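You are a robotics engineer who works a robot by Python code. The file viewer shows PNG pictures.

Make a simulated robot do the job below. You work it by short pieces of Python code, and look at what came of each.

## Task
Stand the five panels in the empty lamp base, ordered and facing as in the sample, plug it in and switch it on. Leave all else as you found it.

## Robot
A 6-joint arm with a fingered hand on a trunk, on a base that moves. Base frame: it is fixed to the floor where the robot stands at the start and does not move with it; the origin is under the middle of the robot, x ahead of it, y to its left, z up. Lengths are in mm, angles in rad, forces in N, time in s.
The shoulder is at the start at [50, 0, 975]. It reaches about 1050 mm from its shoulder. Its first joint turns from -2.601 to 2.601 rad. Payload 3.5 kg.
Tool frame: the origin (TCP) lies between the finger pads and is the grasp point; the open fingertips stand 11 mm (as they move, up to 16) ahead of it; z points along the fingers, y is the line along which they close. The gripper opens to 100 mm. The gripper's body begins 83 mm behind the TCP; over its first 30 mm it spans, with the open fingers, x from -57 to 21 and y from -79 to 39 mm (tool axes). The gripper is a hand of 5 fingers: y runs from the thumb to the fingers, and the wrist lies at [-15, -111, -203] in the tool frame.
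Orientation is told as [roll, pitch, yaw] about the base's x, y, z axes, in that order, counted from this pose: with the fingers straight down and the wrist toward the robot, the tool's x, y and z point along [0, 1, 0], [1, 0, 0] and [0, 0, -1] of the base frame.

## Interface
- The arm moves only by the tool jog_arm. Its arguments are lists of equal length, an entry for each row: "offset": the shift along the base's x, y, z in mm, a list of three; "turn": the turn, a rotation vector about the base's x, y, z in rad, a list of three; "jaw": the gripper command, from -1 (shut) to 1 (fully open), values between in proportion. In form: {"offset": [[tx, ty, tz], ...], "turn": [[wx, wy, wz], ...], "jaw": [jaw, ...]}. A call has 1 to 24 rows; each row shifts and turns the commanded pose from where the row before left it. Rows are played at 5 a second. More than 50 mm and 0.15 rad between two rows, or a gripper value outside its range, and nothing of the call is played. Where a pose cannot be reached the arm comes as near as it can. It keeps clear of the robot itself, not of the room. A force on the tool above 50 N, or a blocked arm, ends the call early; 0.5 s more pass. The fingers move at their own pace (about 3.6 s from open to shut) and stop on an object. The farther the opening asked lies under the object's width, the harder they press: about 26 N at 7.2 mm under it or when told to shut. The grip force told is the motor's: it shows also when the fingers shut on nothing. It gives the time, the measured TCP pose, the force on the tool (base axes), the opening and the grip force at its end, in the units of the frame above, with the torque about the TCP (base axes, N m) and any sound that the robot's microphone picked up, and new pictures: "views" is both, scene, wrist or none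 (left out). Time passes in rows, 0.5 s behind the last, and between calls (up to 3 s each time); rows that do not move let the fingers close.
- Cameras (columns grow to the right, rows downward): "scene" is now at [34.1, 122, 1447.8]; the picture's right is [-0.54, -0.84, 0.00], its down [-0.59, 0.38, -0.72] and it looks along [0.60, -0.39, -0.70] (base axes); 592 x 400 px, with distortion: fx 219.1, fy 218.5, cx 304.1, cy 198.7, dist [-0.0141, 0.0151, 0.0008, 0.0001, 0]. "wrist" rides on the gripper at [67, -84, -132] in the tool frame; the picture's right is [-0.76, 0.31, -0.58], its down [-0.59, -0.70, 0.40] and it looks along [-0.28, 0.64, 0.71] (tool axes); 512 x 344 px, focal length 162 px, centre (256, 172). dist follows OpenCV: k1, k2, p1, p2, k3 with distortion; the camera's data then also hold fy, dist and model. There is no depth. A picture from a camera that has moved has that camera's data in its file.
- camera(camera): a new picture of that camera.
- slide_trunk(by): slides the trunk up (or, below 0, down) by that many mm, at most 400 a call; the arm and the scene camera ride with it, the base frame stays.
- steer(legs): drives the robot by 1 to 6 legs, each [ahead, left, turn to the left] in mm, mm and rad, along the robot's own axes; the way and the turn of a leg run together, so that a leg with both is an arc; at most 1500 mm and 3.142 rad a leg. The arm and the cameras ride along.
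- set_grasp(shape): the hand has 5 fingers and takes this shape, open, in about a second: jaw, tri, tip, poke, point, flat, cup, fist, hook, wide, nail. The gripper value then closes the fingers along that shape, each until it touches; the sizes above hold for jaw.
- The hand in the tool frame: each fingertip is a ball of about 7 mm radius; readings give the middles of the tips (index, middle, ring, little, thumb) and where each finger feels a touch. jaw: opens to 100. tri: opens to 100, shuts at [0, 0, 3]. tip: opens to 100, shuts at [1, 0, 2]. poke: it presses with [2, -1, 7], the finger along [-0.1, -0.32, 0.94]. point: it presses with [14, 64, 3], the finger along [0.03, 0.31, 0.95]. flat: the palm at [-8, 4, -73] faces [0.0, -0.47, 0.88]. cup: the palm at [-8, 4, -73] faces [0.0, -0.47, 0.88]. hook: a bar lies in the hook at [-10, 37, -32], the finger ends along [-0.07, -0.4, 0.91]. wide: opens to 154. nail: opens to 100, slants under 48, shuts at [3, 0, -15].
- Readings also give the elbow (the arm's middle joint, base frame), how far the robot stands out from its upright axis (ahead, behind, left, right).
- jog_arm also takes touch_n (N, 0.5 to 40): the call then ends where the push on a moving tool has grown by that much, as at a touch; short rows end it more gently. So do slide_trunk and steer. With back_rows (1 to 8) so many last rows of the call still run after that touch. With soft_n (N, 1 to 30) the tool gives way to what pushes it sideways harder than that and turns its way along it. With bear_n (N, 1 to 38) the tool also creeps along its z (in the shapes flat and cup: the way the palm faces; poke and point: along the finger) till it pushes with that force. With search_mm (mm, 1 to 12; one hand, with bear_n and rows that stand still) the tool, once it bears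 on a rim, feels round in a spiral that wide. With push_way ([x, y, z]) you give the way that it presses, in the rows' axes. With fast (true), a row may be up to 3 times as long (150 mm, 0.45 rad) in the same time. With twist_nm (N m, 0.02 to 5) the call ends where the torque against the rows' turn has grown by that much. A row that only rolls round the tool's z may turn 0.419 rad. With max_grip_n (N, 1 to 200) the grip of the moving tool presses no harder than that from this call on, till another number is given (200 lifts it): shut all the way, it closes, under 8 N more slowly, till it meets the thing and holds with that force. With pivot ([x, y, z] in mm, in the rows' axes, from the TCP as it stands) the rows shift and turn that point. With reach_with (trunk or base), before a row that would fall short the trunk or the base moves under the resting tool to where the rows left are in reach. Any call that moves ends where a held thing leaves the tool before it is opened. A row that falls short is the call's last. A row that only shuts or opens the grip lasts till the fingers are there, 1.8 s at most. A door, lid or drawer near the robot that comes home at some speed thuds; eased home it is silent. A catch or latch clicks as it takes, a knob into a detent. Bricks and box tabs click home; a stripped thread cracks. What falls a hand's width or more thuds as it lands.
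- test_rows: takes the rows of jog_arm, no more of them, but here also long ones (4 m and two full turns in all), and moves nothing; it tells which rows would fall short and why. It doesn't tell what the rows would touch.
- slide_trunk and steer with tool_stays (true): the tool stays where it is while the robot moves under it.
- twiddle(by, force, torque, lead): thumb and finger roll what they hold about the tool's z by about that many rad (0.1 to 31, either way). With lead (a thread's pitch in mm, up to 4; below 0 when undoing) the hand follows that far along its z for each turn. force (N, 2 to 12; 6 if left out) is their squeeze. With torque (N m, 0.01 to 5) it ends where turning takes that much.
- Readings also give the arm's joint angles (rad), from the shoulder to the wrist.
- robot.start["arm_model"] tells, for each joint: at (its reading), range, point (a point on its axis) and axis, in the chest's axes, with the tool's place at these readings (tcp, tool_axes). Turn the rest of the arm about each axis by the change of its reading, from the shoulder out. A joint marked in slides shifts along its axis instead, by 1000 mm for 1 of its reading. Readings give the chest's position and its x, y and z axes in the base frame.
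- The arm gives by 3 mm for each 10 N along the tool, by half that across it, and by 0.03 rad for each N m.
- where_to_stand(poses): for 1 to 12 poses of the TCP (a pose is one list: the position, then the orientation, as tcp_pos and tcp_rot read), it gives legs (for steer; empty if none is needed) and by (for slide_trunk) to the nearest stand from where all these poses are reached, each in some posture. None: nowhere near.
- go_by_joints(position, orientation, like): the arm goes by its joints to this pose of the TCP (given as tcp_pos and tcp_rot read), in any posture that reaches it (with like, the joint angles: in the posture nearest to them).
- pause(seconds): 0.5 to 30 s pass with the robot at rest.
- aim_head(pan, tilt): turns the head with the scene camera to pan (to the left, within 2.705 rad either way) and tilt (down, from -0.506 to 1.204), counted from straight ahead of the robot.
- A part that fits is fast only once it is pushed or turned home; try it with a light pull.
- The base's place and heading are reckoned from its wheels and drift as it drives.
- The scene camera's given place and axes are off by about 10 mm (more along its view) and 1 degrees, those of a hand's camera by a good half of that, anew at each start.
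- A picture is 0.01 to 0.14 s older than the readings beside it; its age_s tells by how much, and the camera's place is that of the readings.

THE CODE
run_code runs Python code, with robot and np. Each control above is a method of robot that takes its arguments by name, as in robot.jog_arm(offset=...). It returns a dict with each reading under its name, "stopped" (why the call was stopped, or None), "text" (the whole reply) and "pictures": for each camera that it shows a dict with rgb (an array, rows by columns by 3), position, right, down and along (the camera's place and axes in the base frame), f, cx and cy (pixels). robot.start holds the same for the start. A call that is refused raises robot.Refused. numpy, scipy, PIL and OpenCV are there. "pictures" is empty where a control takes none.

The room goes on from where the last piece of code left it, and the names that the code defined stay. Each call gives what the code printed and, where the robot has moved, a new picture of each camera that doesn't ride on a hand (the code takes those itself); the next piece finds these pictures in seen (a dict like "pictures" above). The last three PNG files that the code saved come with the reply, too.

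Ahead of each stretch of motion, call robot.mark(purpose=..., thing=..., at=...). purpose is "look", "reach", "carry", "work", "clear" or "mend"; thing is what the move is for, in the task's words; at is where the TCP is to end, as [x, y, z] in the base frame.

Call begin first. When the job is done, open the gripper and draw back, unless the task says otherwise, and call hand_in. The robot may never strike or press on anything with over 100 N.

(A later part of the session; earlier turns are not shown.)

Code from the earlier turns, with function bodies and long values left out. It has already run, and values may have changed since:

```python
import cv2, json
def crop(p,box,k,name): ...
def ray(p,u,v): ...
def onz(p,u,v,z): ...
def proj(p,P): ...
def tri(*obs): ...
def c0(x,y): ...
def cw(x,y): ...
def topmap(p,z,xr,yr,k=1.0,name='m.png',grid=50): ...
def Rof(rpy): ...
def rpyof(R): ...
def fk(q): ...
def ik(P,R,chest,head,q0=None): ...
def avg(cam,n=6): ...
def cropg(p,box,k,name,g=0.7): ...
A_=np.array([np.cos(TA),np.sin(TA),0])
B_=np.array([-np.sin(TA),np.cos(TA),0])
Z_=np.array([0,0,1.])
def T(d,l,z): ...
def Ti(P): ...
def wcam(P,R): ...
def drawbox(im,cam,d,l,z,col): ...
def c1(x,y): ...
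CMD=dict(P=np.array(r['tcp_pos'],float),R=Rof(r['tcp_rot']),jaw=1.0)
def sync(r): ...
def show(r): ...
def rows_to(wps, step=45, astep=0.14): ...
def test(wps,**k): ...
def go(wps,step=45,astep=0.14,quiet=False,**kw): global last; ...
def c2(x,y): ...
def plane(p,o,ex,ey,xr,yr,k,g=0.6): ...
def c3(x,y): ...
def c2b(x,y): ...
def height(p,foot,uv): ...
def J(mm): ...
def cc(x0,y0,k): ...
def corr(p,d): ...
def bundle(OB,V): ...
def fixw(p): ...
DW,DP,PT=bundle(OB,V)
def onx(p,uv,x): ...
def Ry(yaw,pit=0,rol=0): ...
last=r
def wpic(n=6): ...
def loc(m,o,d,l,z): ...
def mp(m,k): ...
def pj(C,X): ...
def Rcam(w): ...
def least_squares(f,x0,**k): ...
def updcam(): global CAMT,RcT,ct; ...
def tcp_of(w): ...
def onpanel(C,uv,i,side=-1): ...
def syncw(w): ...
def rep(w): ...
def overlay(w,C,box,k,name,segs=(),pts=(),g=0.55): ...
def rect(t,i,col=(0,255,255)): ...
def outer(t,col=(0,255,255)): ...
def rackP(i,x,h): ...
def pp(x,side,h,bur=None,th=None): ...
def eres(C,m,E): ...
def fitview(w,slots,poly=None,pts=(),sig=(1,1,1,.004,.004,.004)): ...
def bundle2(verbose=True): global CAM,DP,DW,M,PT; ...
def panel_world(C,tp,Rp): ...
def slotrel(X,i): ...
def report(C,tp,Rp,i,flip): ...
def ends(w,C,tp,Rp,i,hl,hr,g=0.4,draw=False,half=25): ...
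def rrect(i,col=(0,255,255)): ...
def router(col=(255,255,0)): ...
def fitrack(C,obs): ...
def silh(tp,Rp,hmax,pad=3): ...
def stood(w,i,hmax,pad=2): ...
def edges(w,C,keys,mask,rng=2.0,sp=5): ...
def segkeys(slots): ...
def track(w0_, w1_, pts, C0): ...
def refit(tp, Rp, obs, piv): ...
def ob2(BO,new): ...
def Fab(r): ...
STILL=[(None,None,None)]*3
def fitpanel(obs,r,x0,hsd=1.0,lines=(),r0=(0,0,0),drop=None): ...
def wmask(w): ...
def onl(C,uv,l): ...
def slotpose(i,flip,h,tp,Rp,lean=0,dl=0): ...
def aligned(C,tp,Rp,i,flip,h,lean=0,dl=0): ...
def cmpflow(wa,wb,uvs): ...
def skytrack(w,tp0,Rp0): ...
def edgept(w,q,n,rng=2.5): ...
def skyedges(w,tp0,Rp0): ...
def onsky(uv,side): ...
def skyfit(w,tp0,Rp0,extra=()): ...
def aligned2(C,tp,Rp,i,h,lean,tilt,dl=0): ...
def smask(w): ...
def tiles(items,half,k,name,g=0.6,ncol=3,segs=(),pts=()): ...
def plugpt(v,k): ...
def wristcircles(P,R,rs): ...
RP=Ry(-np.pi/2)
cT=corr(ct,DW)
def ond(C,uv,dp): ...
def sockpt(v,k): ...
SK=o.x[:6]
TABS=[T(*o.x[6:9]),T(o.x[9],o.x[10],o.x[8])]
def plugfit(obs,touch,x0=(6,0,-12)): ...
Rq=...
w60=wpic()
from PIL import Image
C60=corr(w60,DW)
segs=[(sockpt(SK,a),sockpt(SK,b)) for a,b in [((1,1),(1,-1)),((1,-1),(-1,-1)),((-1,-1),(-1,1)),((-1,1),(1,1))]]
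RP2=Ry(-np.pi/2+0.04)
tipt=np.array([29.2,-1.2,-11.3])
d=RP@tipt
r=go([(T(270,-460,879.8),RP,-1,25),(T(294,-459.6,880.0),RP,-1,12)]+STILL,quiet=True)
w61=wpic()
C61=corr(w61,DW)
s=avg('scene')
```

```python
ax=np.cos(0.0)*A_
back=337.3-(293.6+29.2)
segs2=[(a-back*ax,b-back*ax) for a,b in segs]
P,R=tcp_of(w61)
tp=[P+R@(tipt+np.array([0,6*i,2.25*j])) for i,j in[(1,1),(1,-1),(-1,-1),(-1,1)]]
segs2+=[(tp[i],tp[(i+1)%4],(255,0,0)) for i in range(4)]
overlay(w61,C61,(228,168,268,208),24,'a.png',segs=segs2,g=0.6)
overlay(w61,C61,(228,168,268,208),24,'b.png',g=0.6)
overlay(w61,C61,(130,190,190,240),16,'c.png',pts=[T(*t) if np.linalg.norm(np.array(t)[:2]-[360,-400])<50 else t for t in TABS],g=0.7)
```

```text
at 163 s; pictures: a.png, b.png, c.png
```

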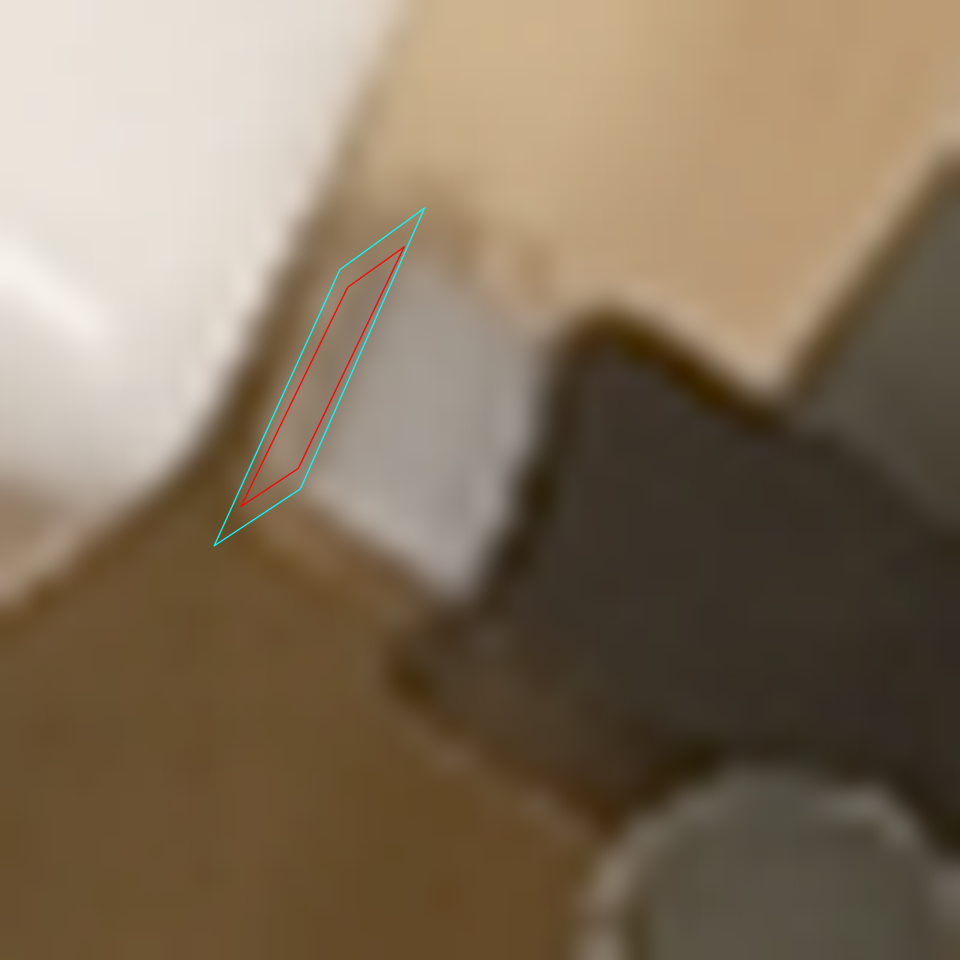

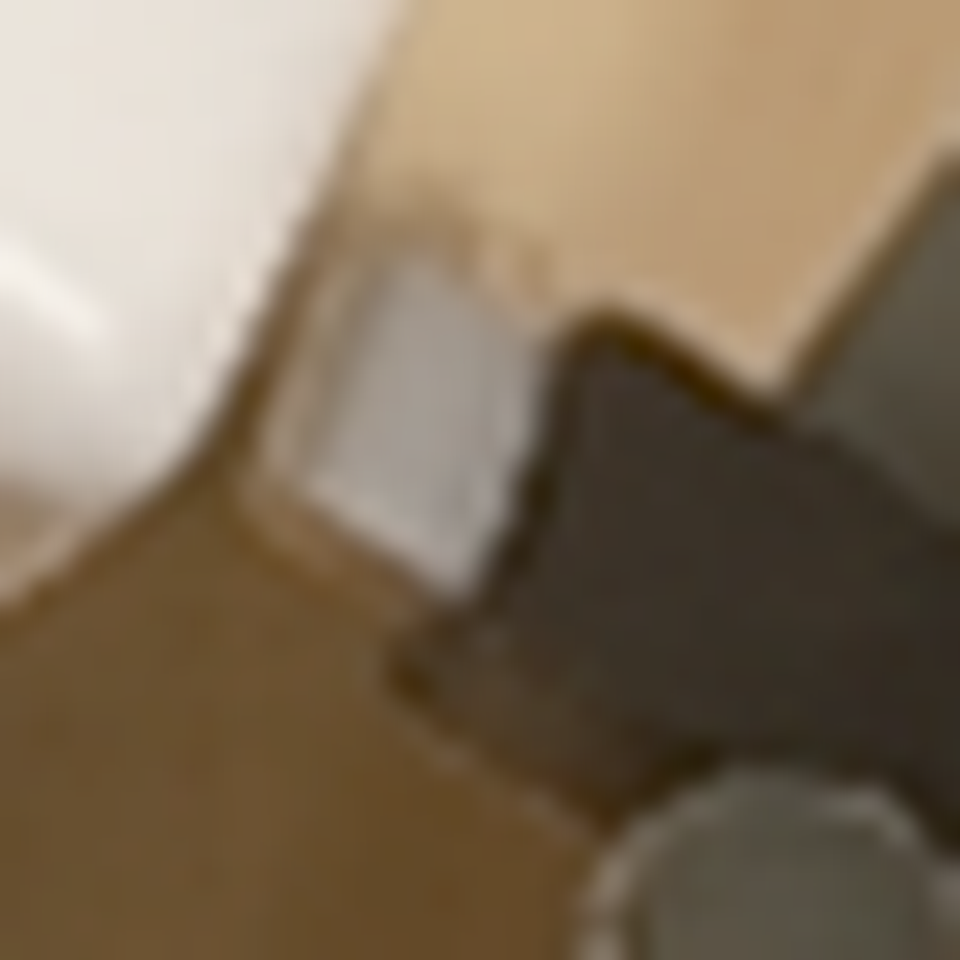

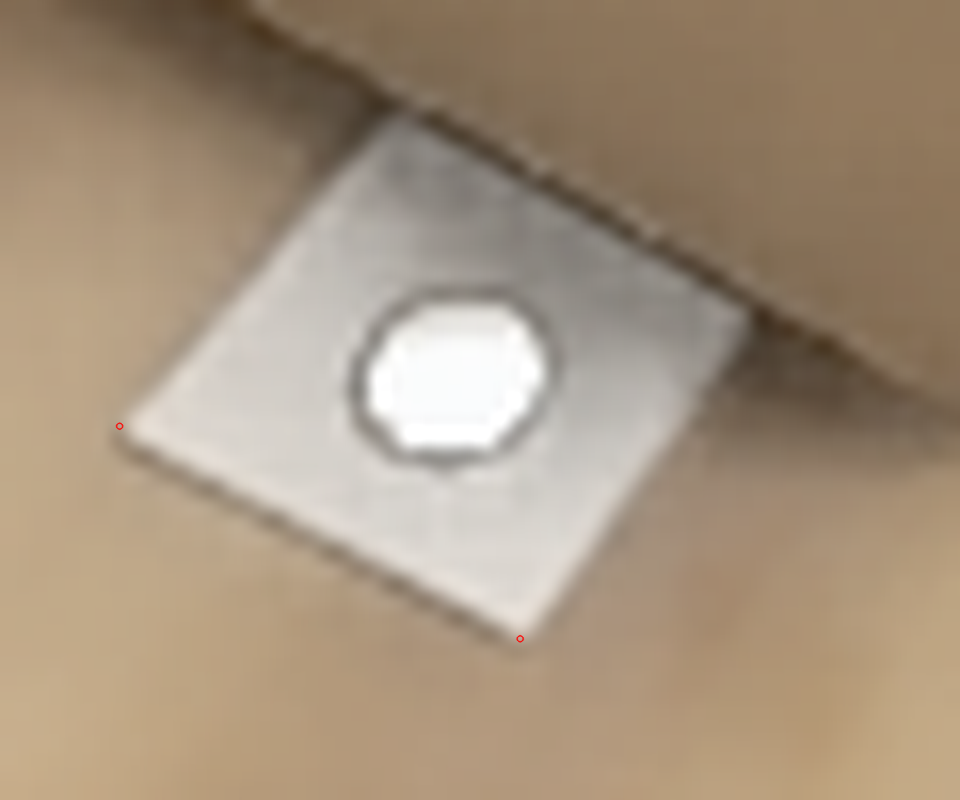

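```python
robot.mark(purpose='work',thing='plug',at=T(317,-460,879.2).tolist())
r=go([(T(305,-459.2,880.0),RP,-1,4),(T(318,-459.0,880.0),RP,-1,1.2)],quiet=True,touch_n=3.5)
print(r['stopped']);Fab(r);print(r['touch'],r['finger_gap'],r['wrist_torque'], r.get('sound'))
print(r['text'])
w62=wpic();rep(w62);C62=corr(w62,DW)
overlay(w62,C62,(150,90,400,290),4,'a.png',segs=segs,g=0.7)
overlay(w62,C62,(220,160,300,240),12,'b.png',segs=segs,g=0.6)
```

```text
stopped in row 9: the force on the tool changed by as much as was asked; the commanded pose now lies on the row's line, as far along as the tool got
F a,b,z [-1.68 -0.27  0.1 ]
[[4.4, 9.4, -15.3], None, None, None, [3.6, -9.3, -13.0]] 12.4 [0.0, -0.02, -0.01] None
time_s: 164.9
tcp_pos: [791.7, -222.6, 878.9]
tcp_rot: [0.001, -0.002, -1.787]
wrist_force: [-1.7, 0.1, 0.1]
wrist_torque: [0.0, -0.02, -0.01]
finger_gap: 12.4
finger_force: 10.1
shape: nail
fingertips: [[3.7, 12.8, -14.7], [-8.4, -16.4, -49.2], [-22.7, -20.2, -55.0], [-31.5, -17.3, -61.7], [3.5, -14.9, -15.4]]
touch: [[4.4, 9.4, -15.3], -, -, -, [3.6, -9.3, -13.0]]
joint angles: [-0.67, 1.401, 0.0, 0.276, -0.506, -1.806, 2.227]
elbow: [713.5, -153.2, 1100.4]
joints allow a turn about the tool's z of: [0.524, -4.887]
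trunk travel left (down, up): [-706.0, 4.0]
robot x, y, heading: [80.4, -425.6, -0.215]
stands out: [734.0, 338.0, 528.0, 310.0]
chest position: [85.9, -427.7, 1212.6]
chest axes: [[0.9774, -0.2114, -0.0007], [0.2114, 0.9774, -0.0017], [0.001, 0.0015, 1.0]]
head pan, tilt: [0.848, 0.948]
stopped in row 9: the force on the tool changed by as much as was asked; the commanded pose now lies on the row's line, as far along as the tool got
tcp [ 308.3 -458.9  878.4] rpy [0.0007, -0.0032, -1.5696]
at 165 s; pictures: scene, a.png, b.png
```

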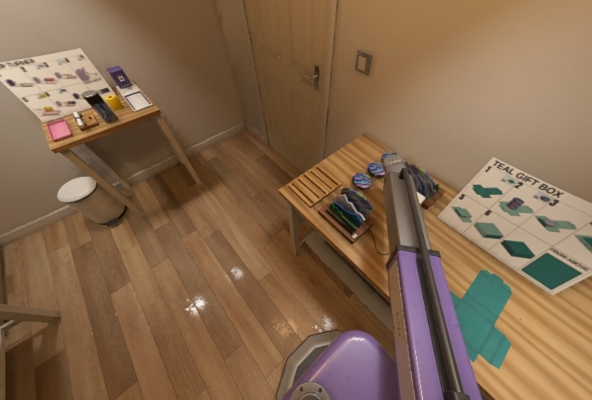

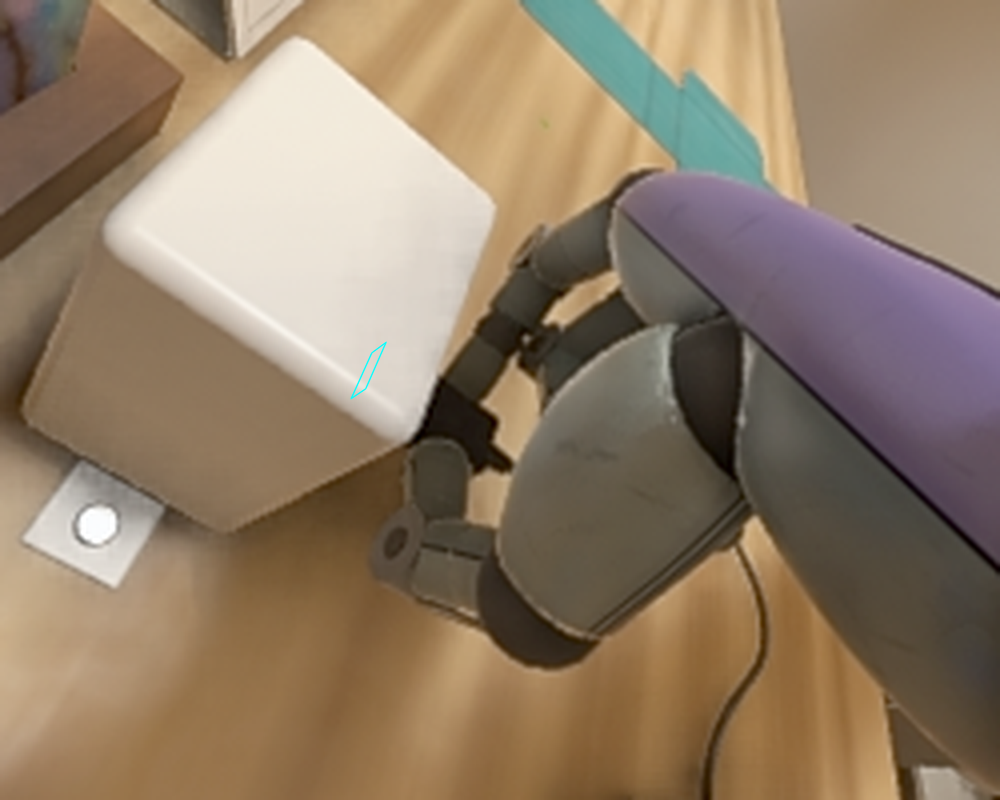

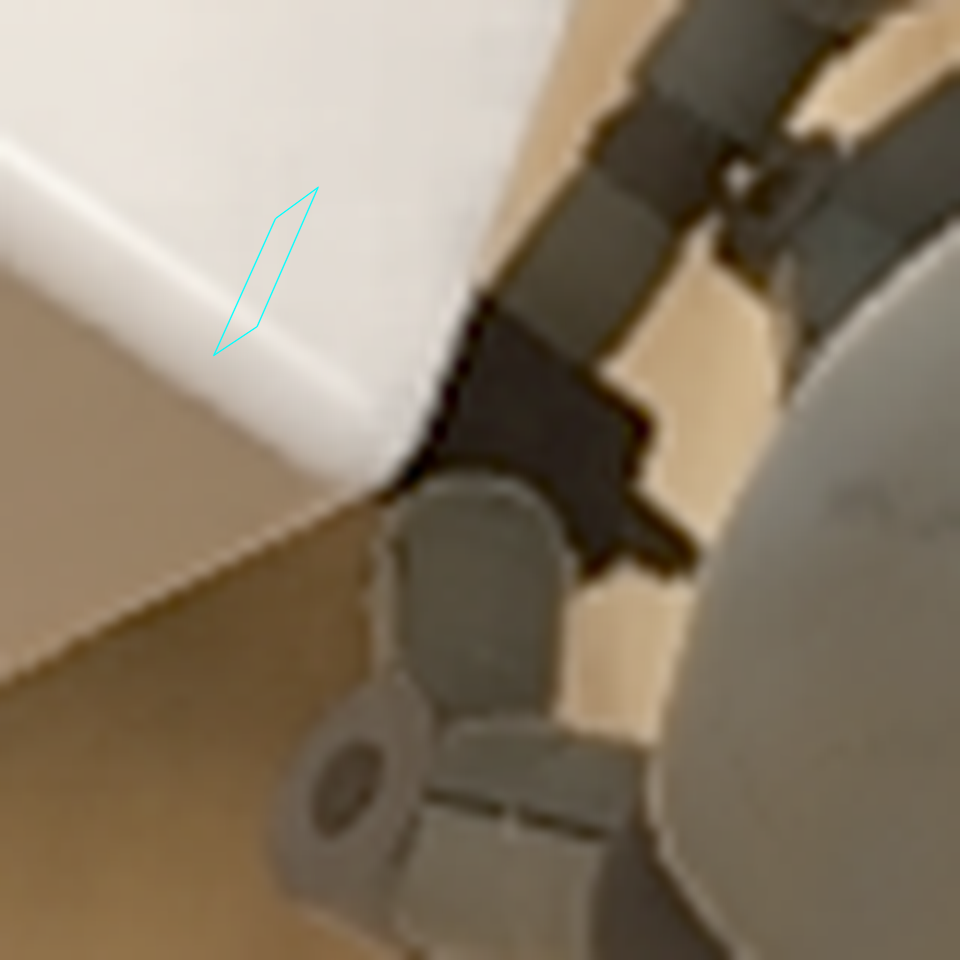

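```python
print(Ti(last['tcp_pos']))
TB=[T(*t) if np.linalg.norm(np.array(t)[:2]-[360,-400])<50 else t for t in TABS]
# rectify the bracket plane and the block's top in each picture and compare
def rect(w,C,z,d0,d1,l0,l1,k=10):
    dd,ll=np.meshgrid(np.arange(d1,d0,-1/k),np.arange(l1,l0,-1/k),indexing='ij')
    X=T(0,0,0)[None,:]+dd.reshape(-1,1)*A_+ll.reshape(-1,1)*B_+z*Z_
    uv=pj(C,X).reshape(dd.shape+(2,)).astype(np.float32)
    return cv2.remap(w['rgb'].astype(np.uint8),uv[...,0],uv[...,1],cv2.INTER_CUBIC)
ims=[rect(w,C,842.2,345,390,-430,-390,8) for w,C in[(w60,C60),(w61,C61),(w62,C62)]]
Image.fromarray(np.hstack(ims)).save('a.png')
def shift(a,b):
    g=lambda x:cv2.GaussianBlur((x[...,2].astype(np.float32)/(x[...,0].astype(np.float32)+1)),(0,0),3)
    W=np.eye(2,3,dtype=np.float32)
    c,W=cv2.findTransformECC(g(a),g(b),W,cv2.MOTION_TRANSLATION)
    return c,W[:,2]
for i in(1,2):
    c,t=shift(ims[0][:,:200],ims[i][:,:200]);print(i,c,'apparent shift l,d',-t/8)
ims2=[rect(w,C,926,325,405,-500,-415,5) for w,C in[(w60,C60),(w61,C61),(w62,C62)]]
Image.fromarray(np.hstack(ims2)).save('b.png')
```

```text
[ 308.4 -459.8  878.9]
1 0.9825084878386561 apparent shift l,d [ 0.867 -0.215]
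2 0.9622189430521745 apparent shift l,d [ 1.163 -0.812]
at 165 s; pictures: a.png, b.png
```

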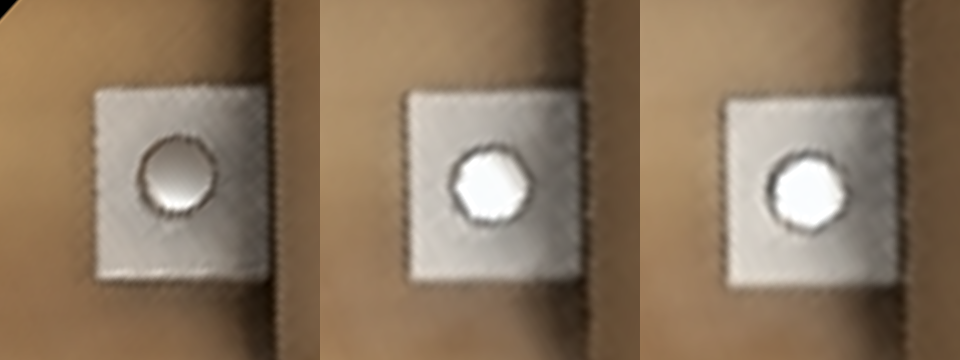

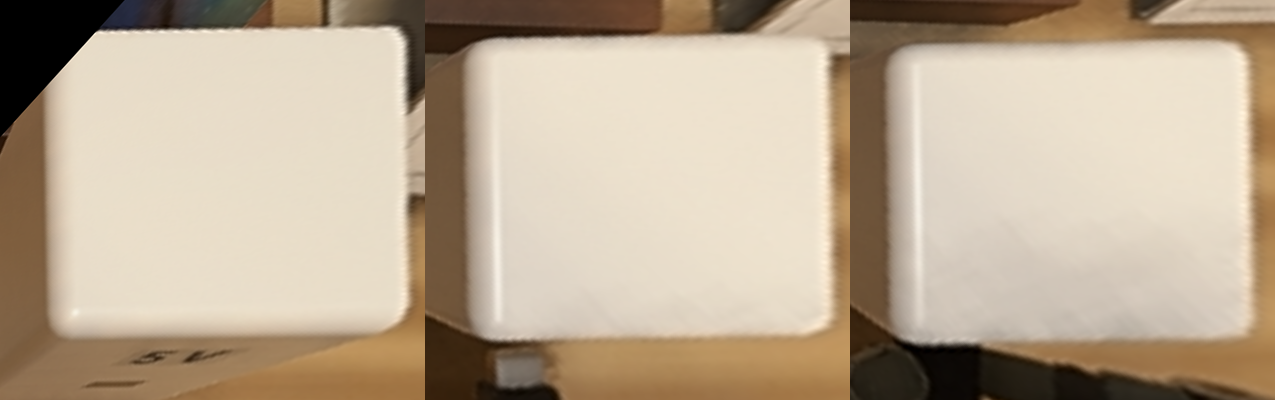

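```python
def step(da,db,dz,n=3,still=3,**kw):
    global last
    v=(da*A_+db*B_+dz*Z_)/n
    r=robot.jog_arm(offset=[v.tolist()]*n+[[0,0,0]]*still,turn=[[0,0,0]]*(n+still),jaw=[CMD['jaw']]*(n+still),**kw)
    last=r;sync(r)
    print(r['stopped'],'| tcp',Ti(r['tcp_pos']),'torque',r['wrist_torque'],r['touch'][0],r['touch'][4],r['finger_gap'],[l for l in r['text'].split('\n') if 'sound' in l.lower() or 'heard' in l.lower()]);Fab(r);return r
r=step(2.4,0,0.4,n=4,still=0,touch_n=4.5)
w63=wpic();rep(w63);C63=corr(w63,DW)
overlay(w63,C63,(220,160,300,240),12,'b.png',segs=segs,g=0.6)
```

```text
None | tcp [ 310.7 -459.1  880.1] torque [-0.04, -0.09, 0.0] [4.2, 9.6, -15.0] [2.1, -9.4, -12.7] 12.4 []
F a,b,z [-5.02  0.01 -0.1 ]
tcp [ 309.9 -460.1  878.4] rpy [0.002, -0.0006, -1.5687]
at 166 s; pictures: scene, b.png
```

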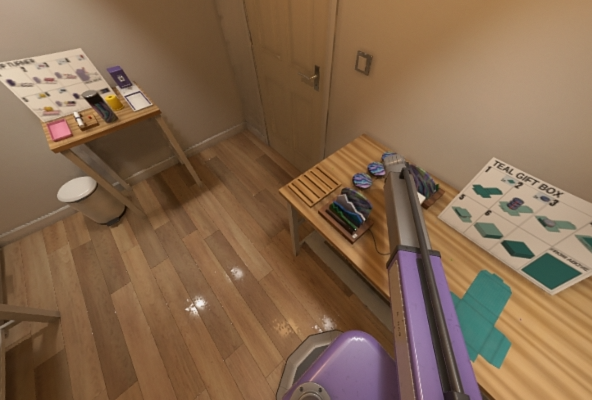

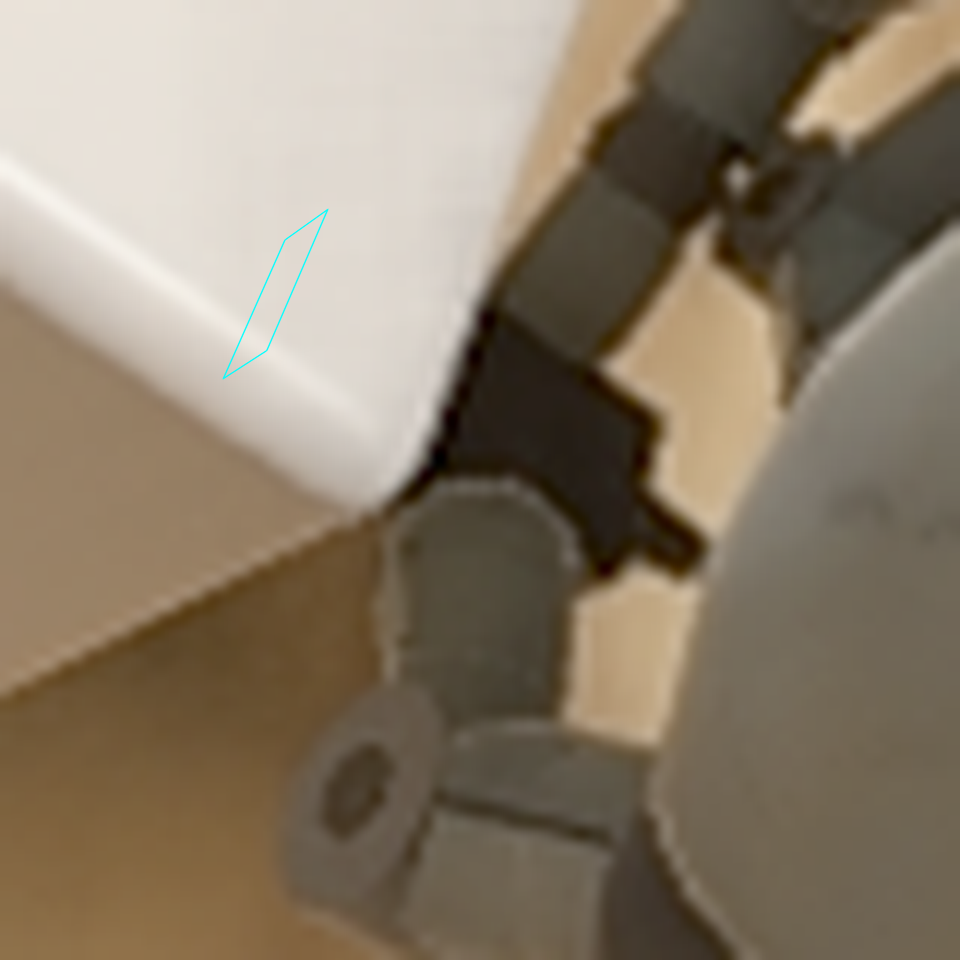

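```python
c=robot.camera(camera='wrist');print([k for k in c]);print(c['text'][:600])
```

```text
['stopped', 'text', 'taken', 'pictures']
taken
at 166 s; pictures: none, as the robot has not moved
```

```python
def feel(n=4):
    F=[];Tq=[];Pp=[]
    for i in range(n):
        r=robot.pause(seconds=0.5);F.append(r.get('mean force',r['wrist_force']));Tq.append(r['wrist_torque']);Pp.append(r['tcp_pos'])
    Mx=np.array([A_,B_,Z_]).T
    F=np.array(F)@Mx;Tq=np.array(Tq)@Mx
    print('F',F.mean(0).round(2),'T',Tq.mean(0).round(3),'sd',Tq.std(0).round(3),'P',Ti(np.mean(Pp,0)),np.std(Pp,0).round(2));return F.mean(0),Tq.mean(0),r
F1,T1,r=feel(4);print(r['text'][:400])
```

```text
F [-5.18 -0.33  0.02] T [ 0.003 -0.048 -0.032] sd [0.024 0.015 0.02 ] P [ 310.8 -459.   880.1] [0. 0. 0.]
time_s: 168.3
tcp_pos: [794.2, -222.4, 880.1]
tcp_rot: [0.001, -0.002, -1.787]
wrist_force: [-4.9, 0.9, -0.3]
mean force: [-5.17, 0.78, 0.21]
wrist_torque: [0.02, -0.05, 0.0]
finger_gap: 12.4
finger_force: 10.6
shape: nail
fingertips: [[3.7, 12.8, -14.7], [-8.4, -16.4, -49.2], [-22.7, -20.2, -55.0], [-31.5, -17.3, -61.7], [2.8, -15.8, -15.5]]
touch: [[4.0, 9.2, -14.7], -, -, -, [1.6, -8.7, -13.6]]
at 168 s; pictures: scene
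```

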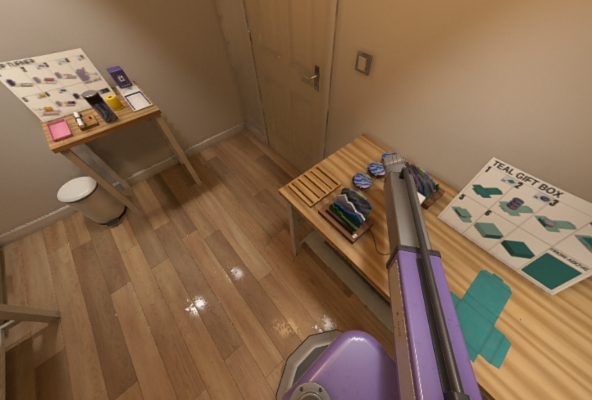

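```python
def rows(lst,**kw):
    global last
    off=[]
    for da,db,dz,n in lst: off+=[((da*A_+db*B_+dz*Z_)/n).tolist()]*n
    r=robot.jog_arm(offset=off,turn=[[0,0,0]]*len(off),jaw=[CMD['jaw']]*len(off),**kw)
    last=r;sync(r)
    print(r['stopped'],'| tcp',Ti(r['tcp_pos']),'torque',r['wrist_torque'],r['touch'][0],r['touch'][4],r['finger_gap'],[l for l in r['text'].split('\n') if 'sound' in l.lower() or 'heard' in l.lower() or 'click' in l.lower()]);Fab(r);return r
r=rows([(-3.6,0,0,2),(-0.6,0,1.2,1)])
w64=wpic();rep(w64);C64=corr(w64,DW)
r=rows([(8,0,0,8)],touch_n=3.5)
w65=wpic();rep(w65);C65=corr(w65,DW)
overlay(w64,C64,(220,160,300,240),12,'a.png',segs=segs,g=0.6)
overlay(w65,C65,(220,160,300,240),12,'b.png',segs=segs,g=0.6)
for w,C in[(w63,C63),(w64,C64),(w65,C65)]:
    c,t=shift(ims[0][:,:200],rect(w,C,842.2,345,390,-430,-390,8)[:,:200]);P,R=tcp_of(w);print(round(c,3),'apparent shift l,d',-t/8,'tcp in w60 frame',Ti(P)+[t[1]/8,t[0]/8,0])
```

```text
None | tcp [ 308.4 -459.4  880.2] torque [-0.01, -0.01, 0.02] [2.4, 9.1, -13.9] [2.3, -9.2, -12.0] 11.9 []
F a,b,z [0.68 0.15 0.  ]
tcp [ 307.7 -459.5  880.1] rpy [0.0016, -0.0012, -1.5686]
stopped in row 5: the force on the tool changed by as much as was asked; the commanded pose now lies on the row's line, as far along as the tool got | tcp [ 310.6 -458.5  879.2] torque [-0.01, -0.04, 0.0] [2.5, 8.9, -14.1] [0.7, -9.1, -11.8] 11.5 []
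F a,b,z [-1.62 -1.48  0.4 ]
tcp [ 309.8 -460.3  880.2] rpy [0.002, -0.0022, -1.5697]
0.958 apparent shift l,d [ 0.553 -0.149] tcp in w60 frame [ 310.049 -460.653  878.4  ]
0.972 apparent shift l,d [ 1.219 -0.088] tcp in w60 frame [ 307.788 -460.719  880.1  ]
0.952 apparent shift l,d [-0.042 -0.579] tcp in w60 frame [ 310.379 -460.258  880.2  ]
at 171 s; pictures: scene, a.png, b.png
```

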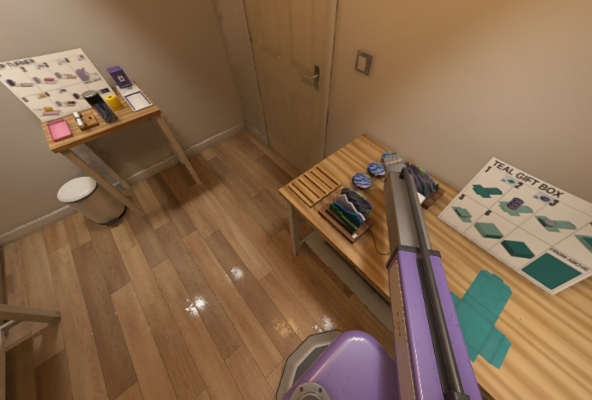

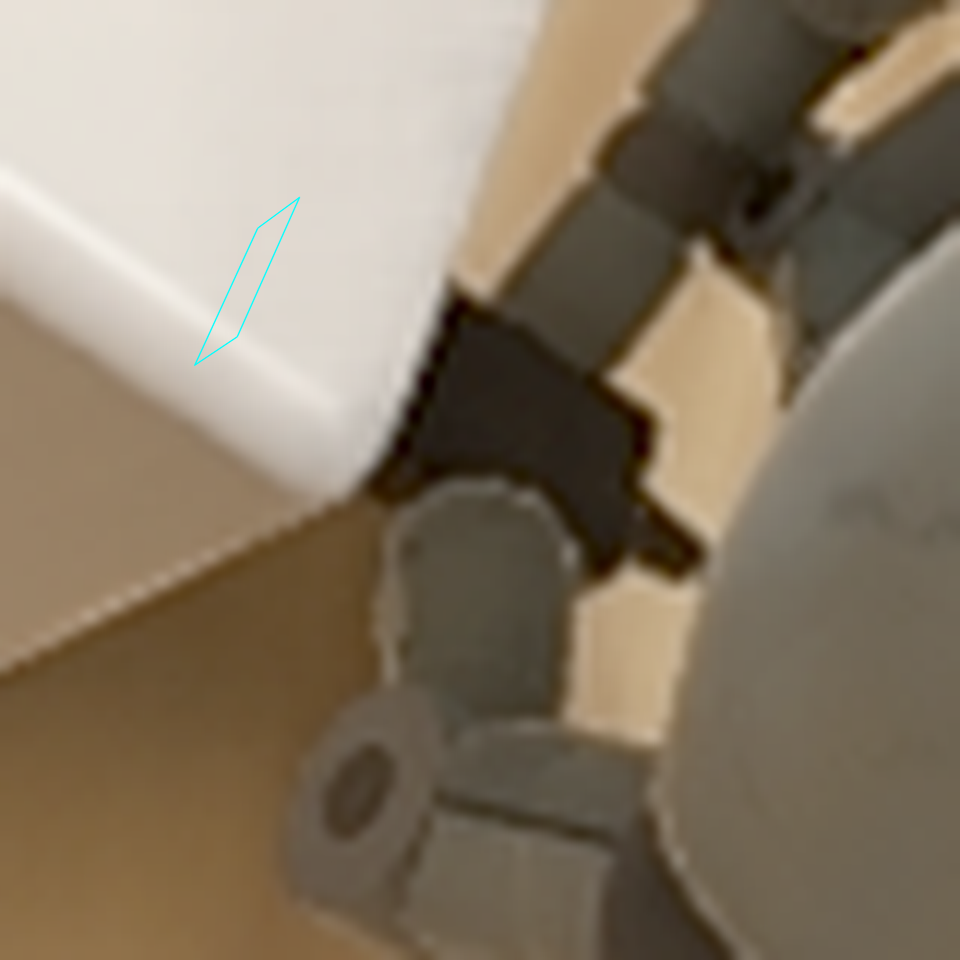

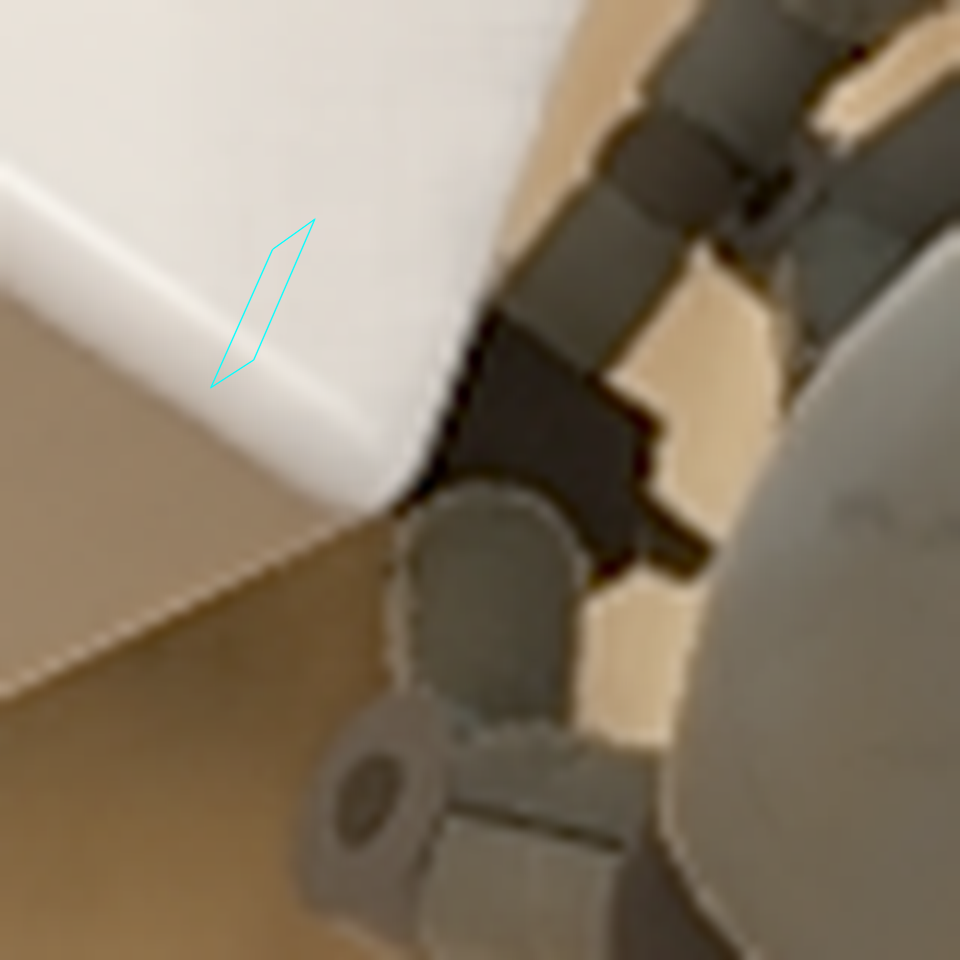

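```python
from scipy.optimize import least_squares
from scipy.spatial import ConvexHull
from scipy.ndimage import map_coordinates
# rounded box silhouette
sph=np.array([[np.cos(a)*np.cos(b),np.sin(a)*np.cos(b),np.sin(b)] for a in np.linspace(0,2*np.pi,48,endpoint=False) for b in np.linspace(-np.pi/2,np.pi/2,25)])
def bcent(b):
    df,db,ll,lr,zb,zt,rr,yw=b
    out=[]
    for d in(df+rr,db-rr):
        for l in(ll-rr,lr+rr):
            for z in(zb+rr,zt-rr):
                x,y=d-337,l+459
                out.append(T(337+np.cos(yw)*x-np.sin(yw)*y,-459+np.sin(yw)*x+np.cos(yw)*y,z))
    return np.array(out)
def sil(C,b):
    X=(bcent(b)[:,None,:]+b[6]*sph[None]).reshape(-1,3);uv=pj(C,X);return uv[ConvexHull(uv).vertices]
b0=np.array([337.3,397,-424,-494,840,930,4,0.0])
def drawsil(w,C,b,box,k,name,extra=()):
    a=(255*(w['rgb']/255.)**0.7).astype(np.uint8);im=Image.fromarray(a).crop(box);im=np.array(im.resize((int(im.width*k),int(im.height*k)),Image.LANCZOS))
    p=(((sil(C,b)+.5-box[:2])*k-.5)*16).round().astype(np.int32)
    cv2.polylines(im,[p],True,(255,0,0),1,cv2.LINE_AA,4)
    for uv in extra: cv2.circle(im,tuple((((np.array(uv)+.5-box[:2])*k-.5)*16).round().astype(int)),24,(0,0,255),-1,cv2.LINE_AA,4)
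    Image.fromarray(im).save(name)
drawsil(w60,C60,b0,(0,10,220,220),5,'a.png');drawsil(w65,C65,b0,(140,90,300,250),6,'b.png')
```

```text
at 171 s; pictures: a.png, b.png
```

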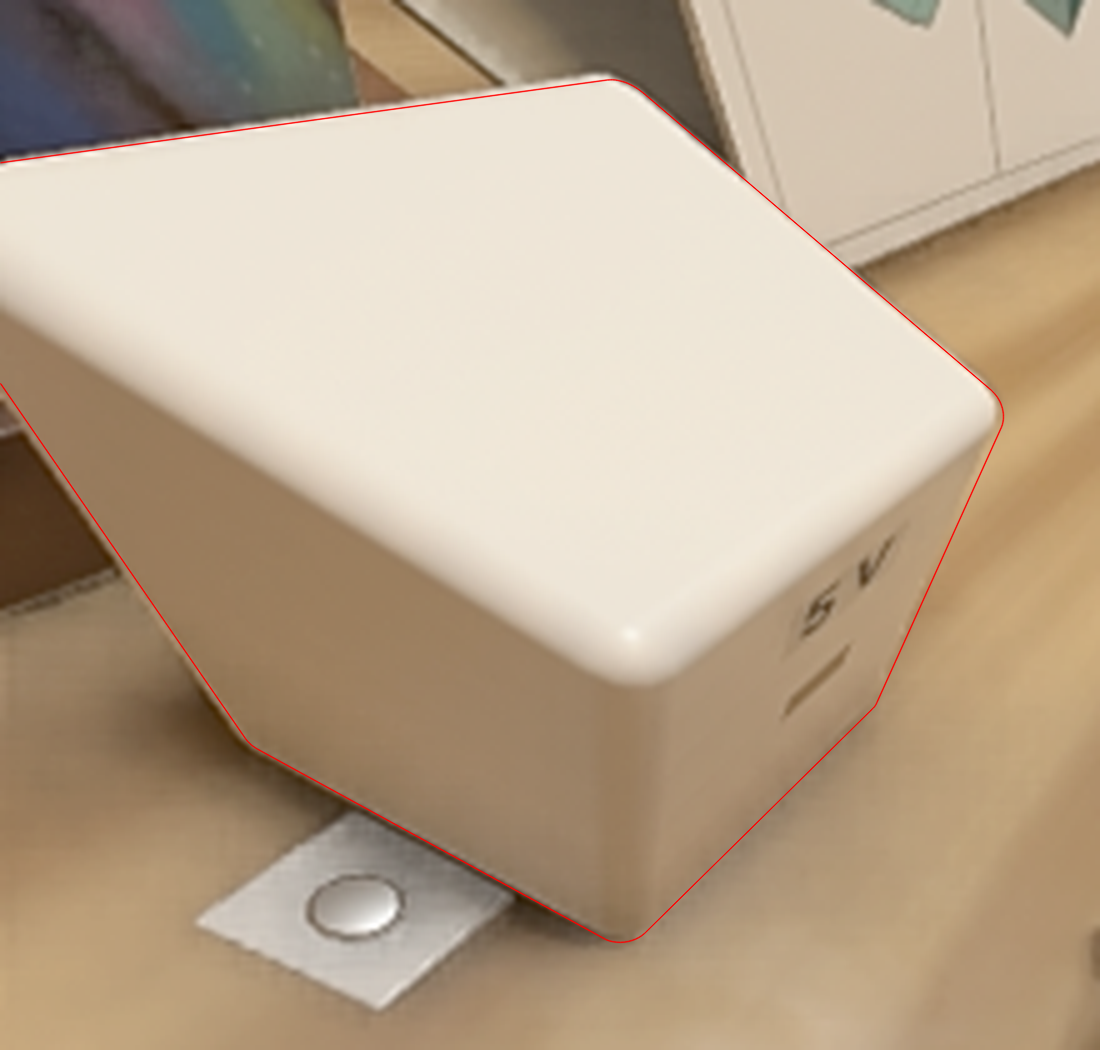

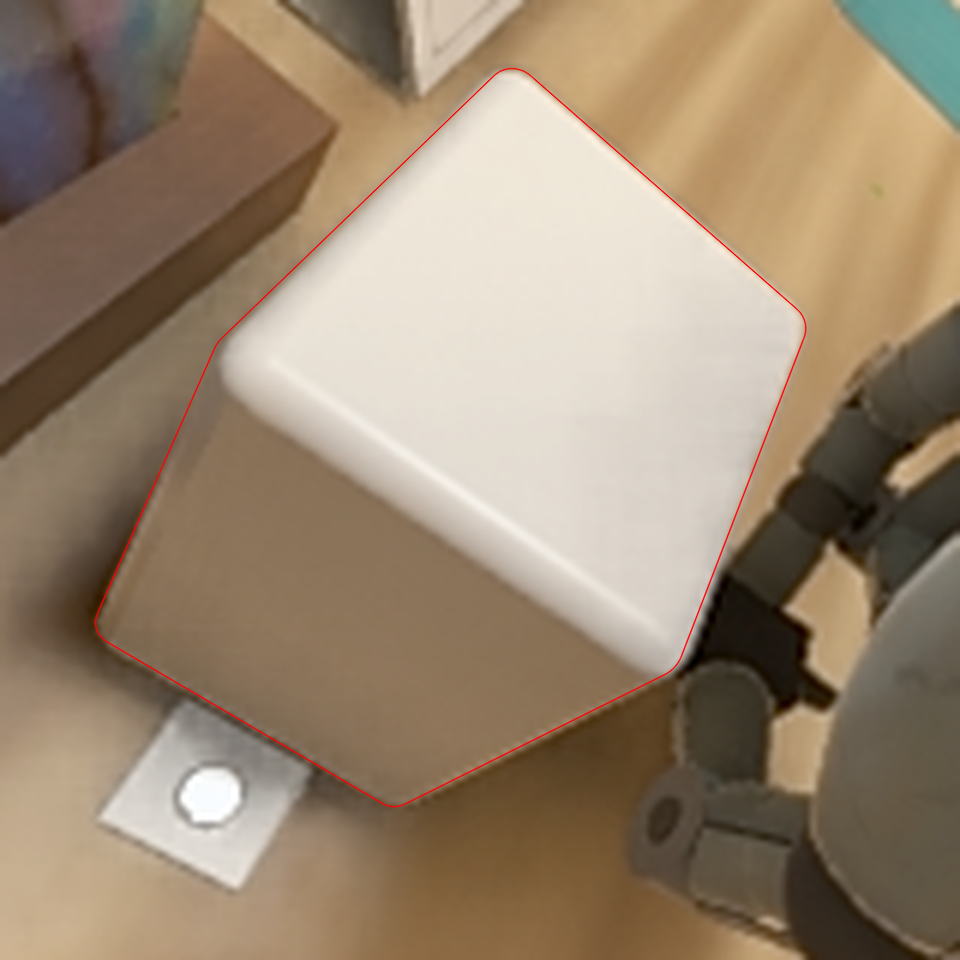

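```python
def lin(w): return (w['rgb']/255.)**2.2
def siledges(w,C,b,rng=2.5):
    ce=bcent(b);S=sil(C,b);out=[];L=lin(w)
    pairs=[(i,j) for i in range(8) for j in range(i+1,8) if bin(i^j).count('1')==1]
    for i in range(len(S)):
        p,q=S[i],S[(i+1)%len(S)];ln=np.linalg.norm(q-p)
        if ln<12: continue
        t=(q-p)/ln;n=np.array([t[1],-t[0]])
        m=(p+q)/2;ray=lambda uv:C['along']+C['right']*(uv[0]-C['cx'])/C['f']+C['down']*(uv[1]-C['cy'])/C['f']
        def dist(pr,uv):
            a=ce[pr[0]];e=ce[pr[1]]-a;nn=np.cross(ray(uv),e);nn/=np.linalg.norm(nn);return abs(nn@(a-C['position']))
        pr=min(pairs,key=lambda pr:abs(dist(pr,p)-b[6])+abs(dist(pr,q)-b[6]))
        for s_ in np.arange(4,ln-4,4.):
            c=p+t*s_
            if c[0]<5 or c[1]<5: continue
            o=np.arange(-rng-1,rng+1.01,.125);al=np.arange(-2,2.01,.5)
            XY=c+o[:,None,None]*n+al[None,:,None]*t
            pf=np.stack([map_coordinates(L[...,ch],[XY[...,1],XY[...,0]],order=3,prefilter=False).mean(1) for ch in range(3)],1)
            g=np.linalg.norm(pf[8:]-pf[:-8],axis=1);oo=(o[8:]+o[:-8])/2;k=g.argmax()
            if k<2 or k>len(g)-3 or g[k]/np.linalg.norm(pf.mean(0))<0.12: continue
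            out.append((pr,c+n*oo[k]))
    return out
views=[w60,w61,w62,w63,w64,w65]
dv=np.zeros((len(views),6));bb=b0.copy()
def cams(dv): return [corr(w,DW+d) for w,d in zip(views,dv)]
def sres(C,b,E):
    ce=bcent(b);o=[]
    for pr,uv in E:
        ry=C['along']+C['right']*(uv[0]-C['cx'])/C['f']+C['down']*(uv[1]-C['cy'])/C['f']
        a=ce[pr[0]];nn=np.cross(ry,ce[pr[1]]-a);nn/=np.linalg.norm(nn);o.append(abs(nn@(a-C['position']))-b[6])
    return np.array(o)
for it in range(2):
    EE=[siledges(w,C,bb,2.5 if it==0 else 1.5) for w,C in zip(views,cams(dv))]
    def f(x):
        b=x[:8];d=x[8:].reshape(-1,6)
        return np.concatenate([sres(C,b,E)/0.25 for C,E in zip(cams(d),EE)]+[(d/[.6,.6,.6,.003,.003,.003]).ravel(),[(b[6]-4)/1.]])
    o=least_squares(f,np.r_[bb,dv.ravel()],loss='soft_l1');bb=o.x[:8];dv=o.x[8:].reshape(-1,6)
    print(bb.round(3),[len(E) for E in EE],[sres(C,bb,E).std().round(2) for C,E in zip(cams(dv),EE)])
CV=cams(dv)
def toolpose(C):
    Rc=np.array([C['right'],C['down'],C['along']]).T;Rt=np.array([cT['right'],cT['down'],cT['along']]).T
    R=Rc@Rt.T;return C['position']-R@cT['position'],R
for C,d in zip(CV,dv):
    P,R=toolpose(C);print(d[:3].round(2),(d[3:]*1000).round(1),'tcp',Ti(P),'tip',Ti(P+R@tipt))
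uvm=pj(C60,sockpt(SK,(0,0)));print('mouth',Ti(ond(CV[0],uvm,bb[0])) if np.linalg.norm(ond(CV[0],uvm,bb[0])-T(337,-459,890))<50 else ond(CV[0],uvm,bb[0]))
drawsil(w60,CV[0],bb,(0,10,220,220),5,'a.png',[e[1] for e in EE[0]]);drawsil(w65,CV[5],bb,(140,90,300,250),6,'b.png',[e[1] for e in EE[5]])
```

```text
[ 340.152  394.521 -419.622 -483.902  853.595  935.851    2.488    0.014] [96, 74, 68, 72, 70, 71] [np.float64(0.07), np.float64(0.31), np.float64(0.28), np.float64(0.32), np.float64(0.27), np.float64(0.3)]
[ 341.57   393.867 -417.196 -479.179  859.882  939.241    2.918    0.013] [98, 79, 73, 74, 75, 73] [np.float64(0.12), np.float64(0.29), np.float64(0.25), np.float64(0.26), np.float64(0.26), np.float64(0.26)]
[-4.98 -2.04 -3.47] [ 0.7 -5.9 -1.3] tcp [ 243.6 -474.5  876.2] tip [ 272.7 -473.2  887.6]
[-0.7  -0.37  0.38] [-0.1  1.6  0.9] tcp [ 294.1 -460.5  878.6] tip [ 323.3 -459.2  889.9]
[ 0.37 -0.17  0.3 ] [0.1 3.2 0.2] tcp [ 307.6 -459.5  878.8] tip [ 336.8 -458.2  890.1]
[ 0.67  0.55 -0.84] [ 0.5  5.5 -1.1] tcp [ 308.6 -459.7  879.8] tip [ 337.8 -458.5  891. ]
[0.31 0.14 0.77] [-0.9  3.9 -1.1] tcp [ 306.6 -460.1  880.1] tip [ 335.8 -458.9  891.3]
[0.02 0.97 0.01] [ 0.2  1.9 -1.6] tcp [ 308.9 -459.8  880. ] tip [ 338.1 -458.6  891.3]
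mouth [ 341.6 -450.7  899.4]
at 171 s; pictures: a.png, b.png
```

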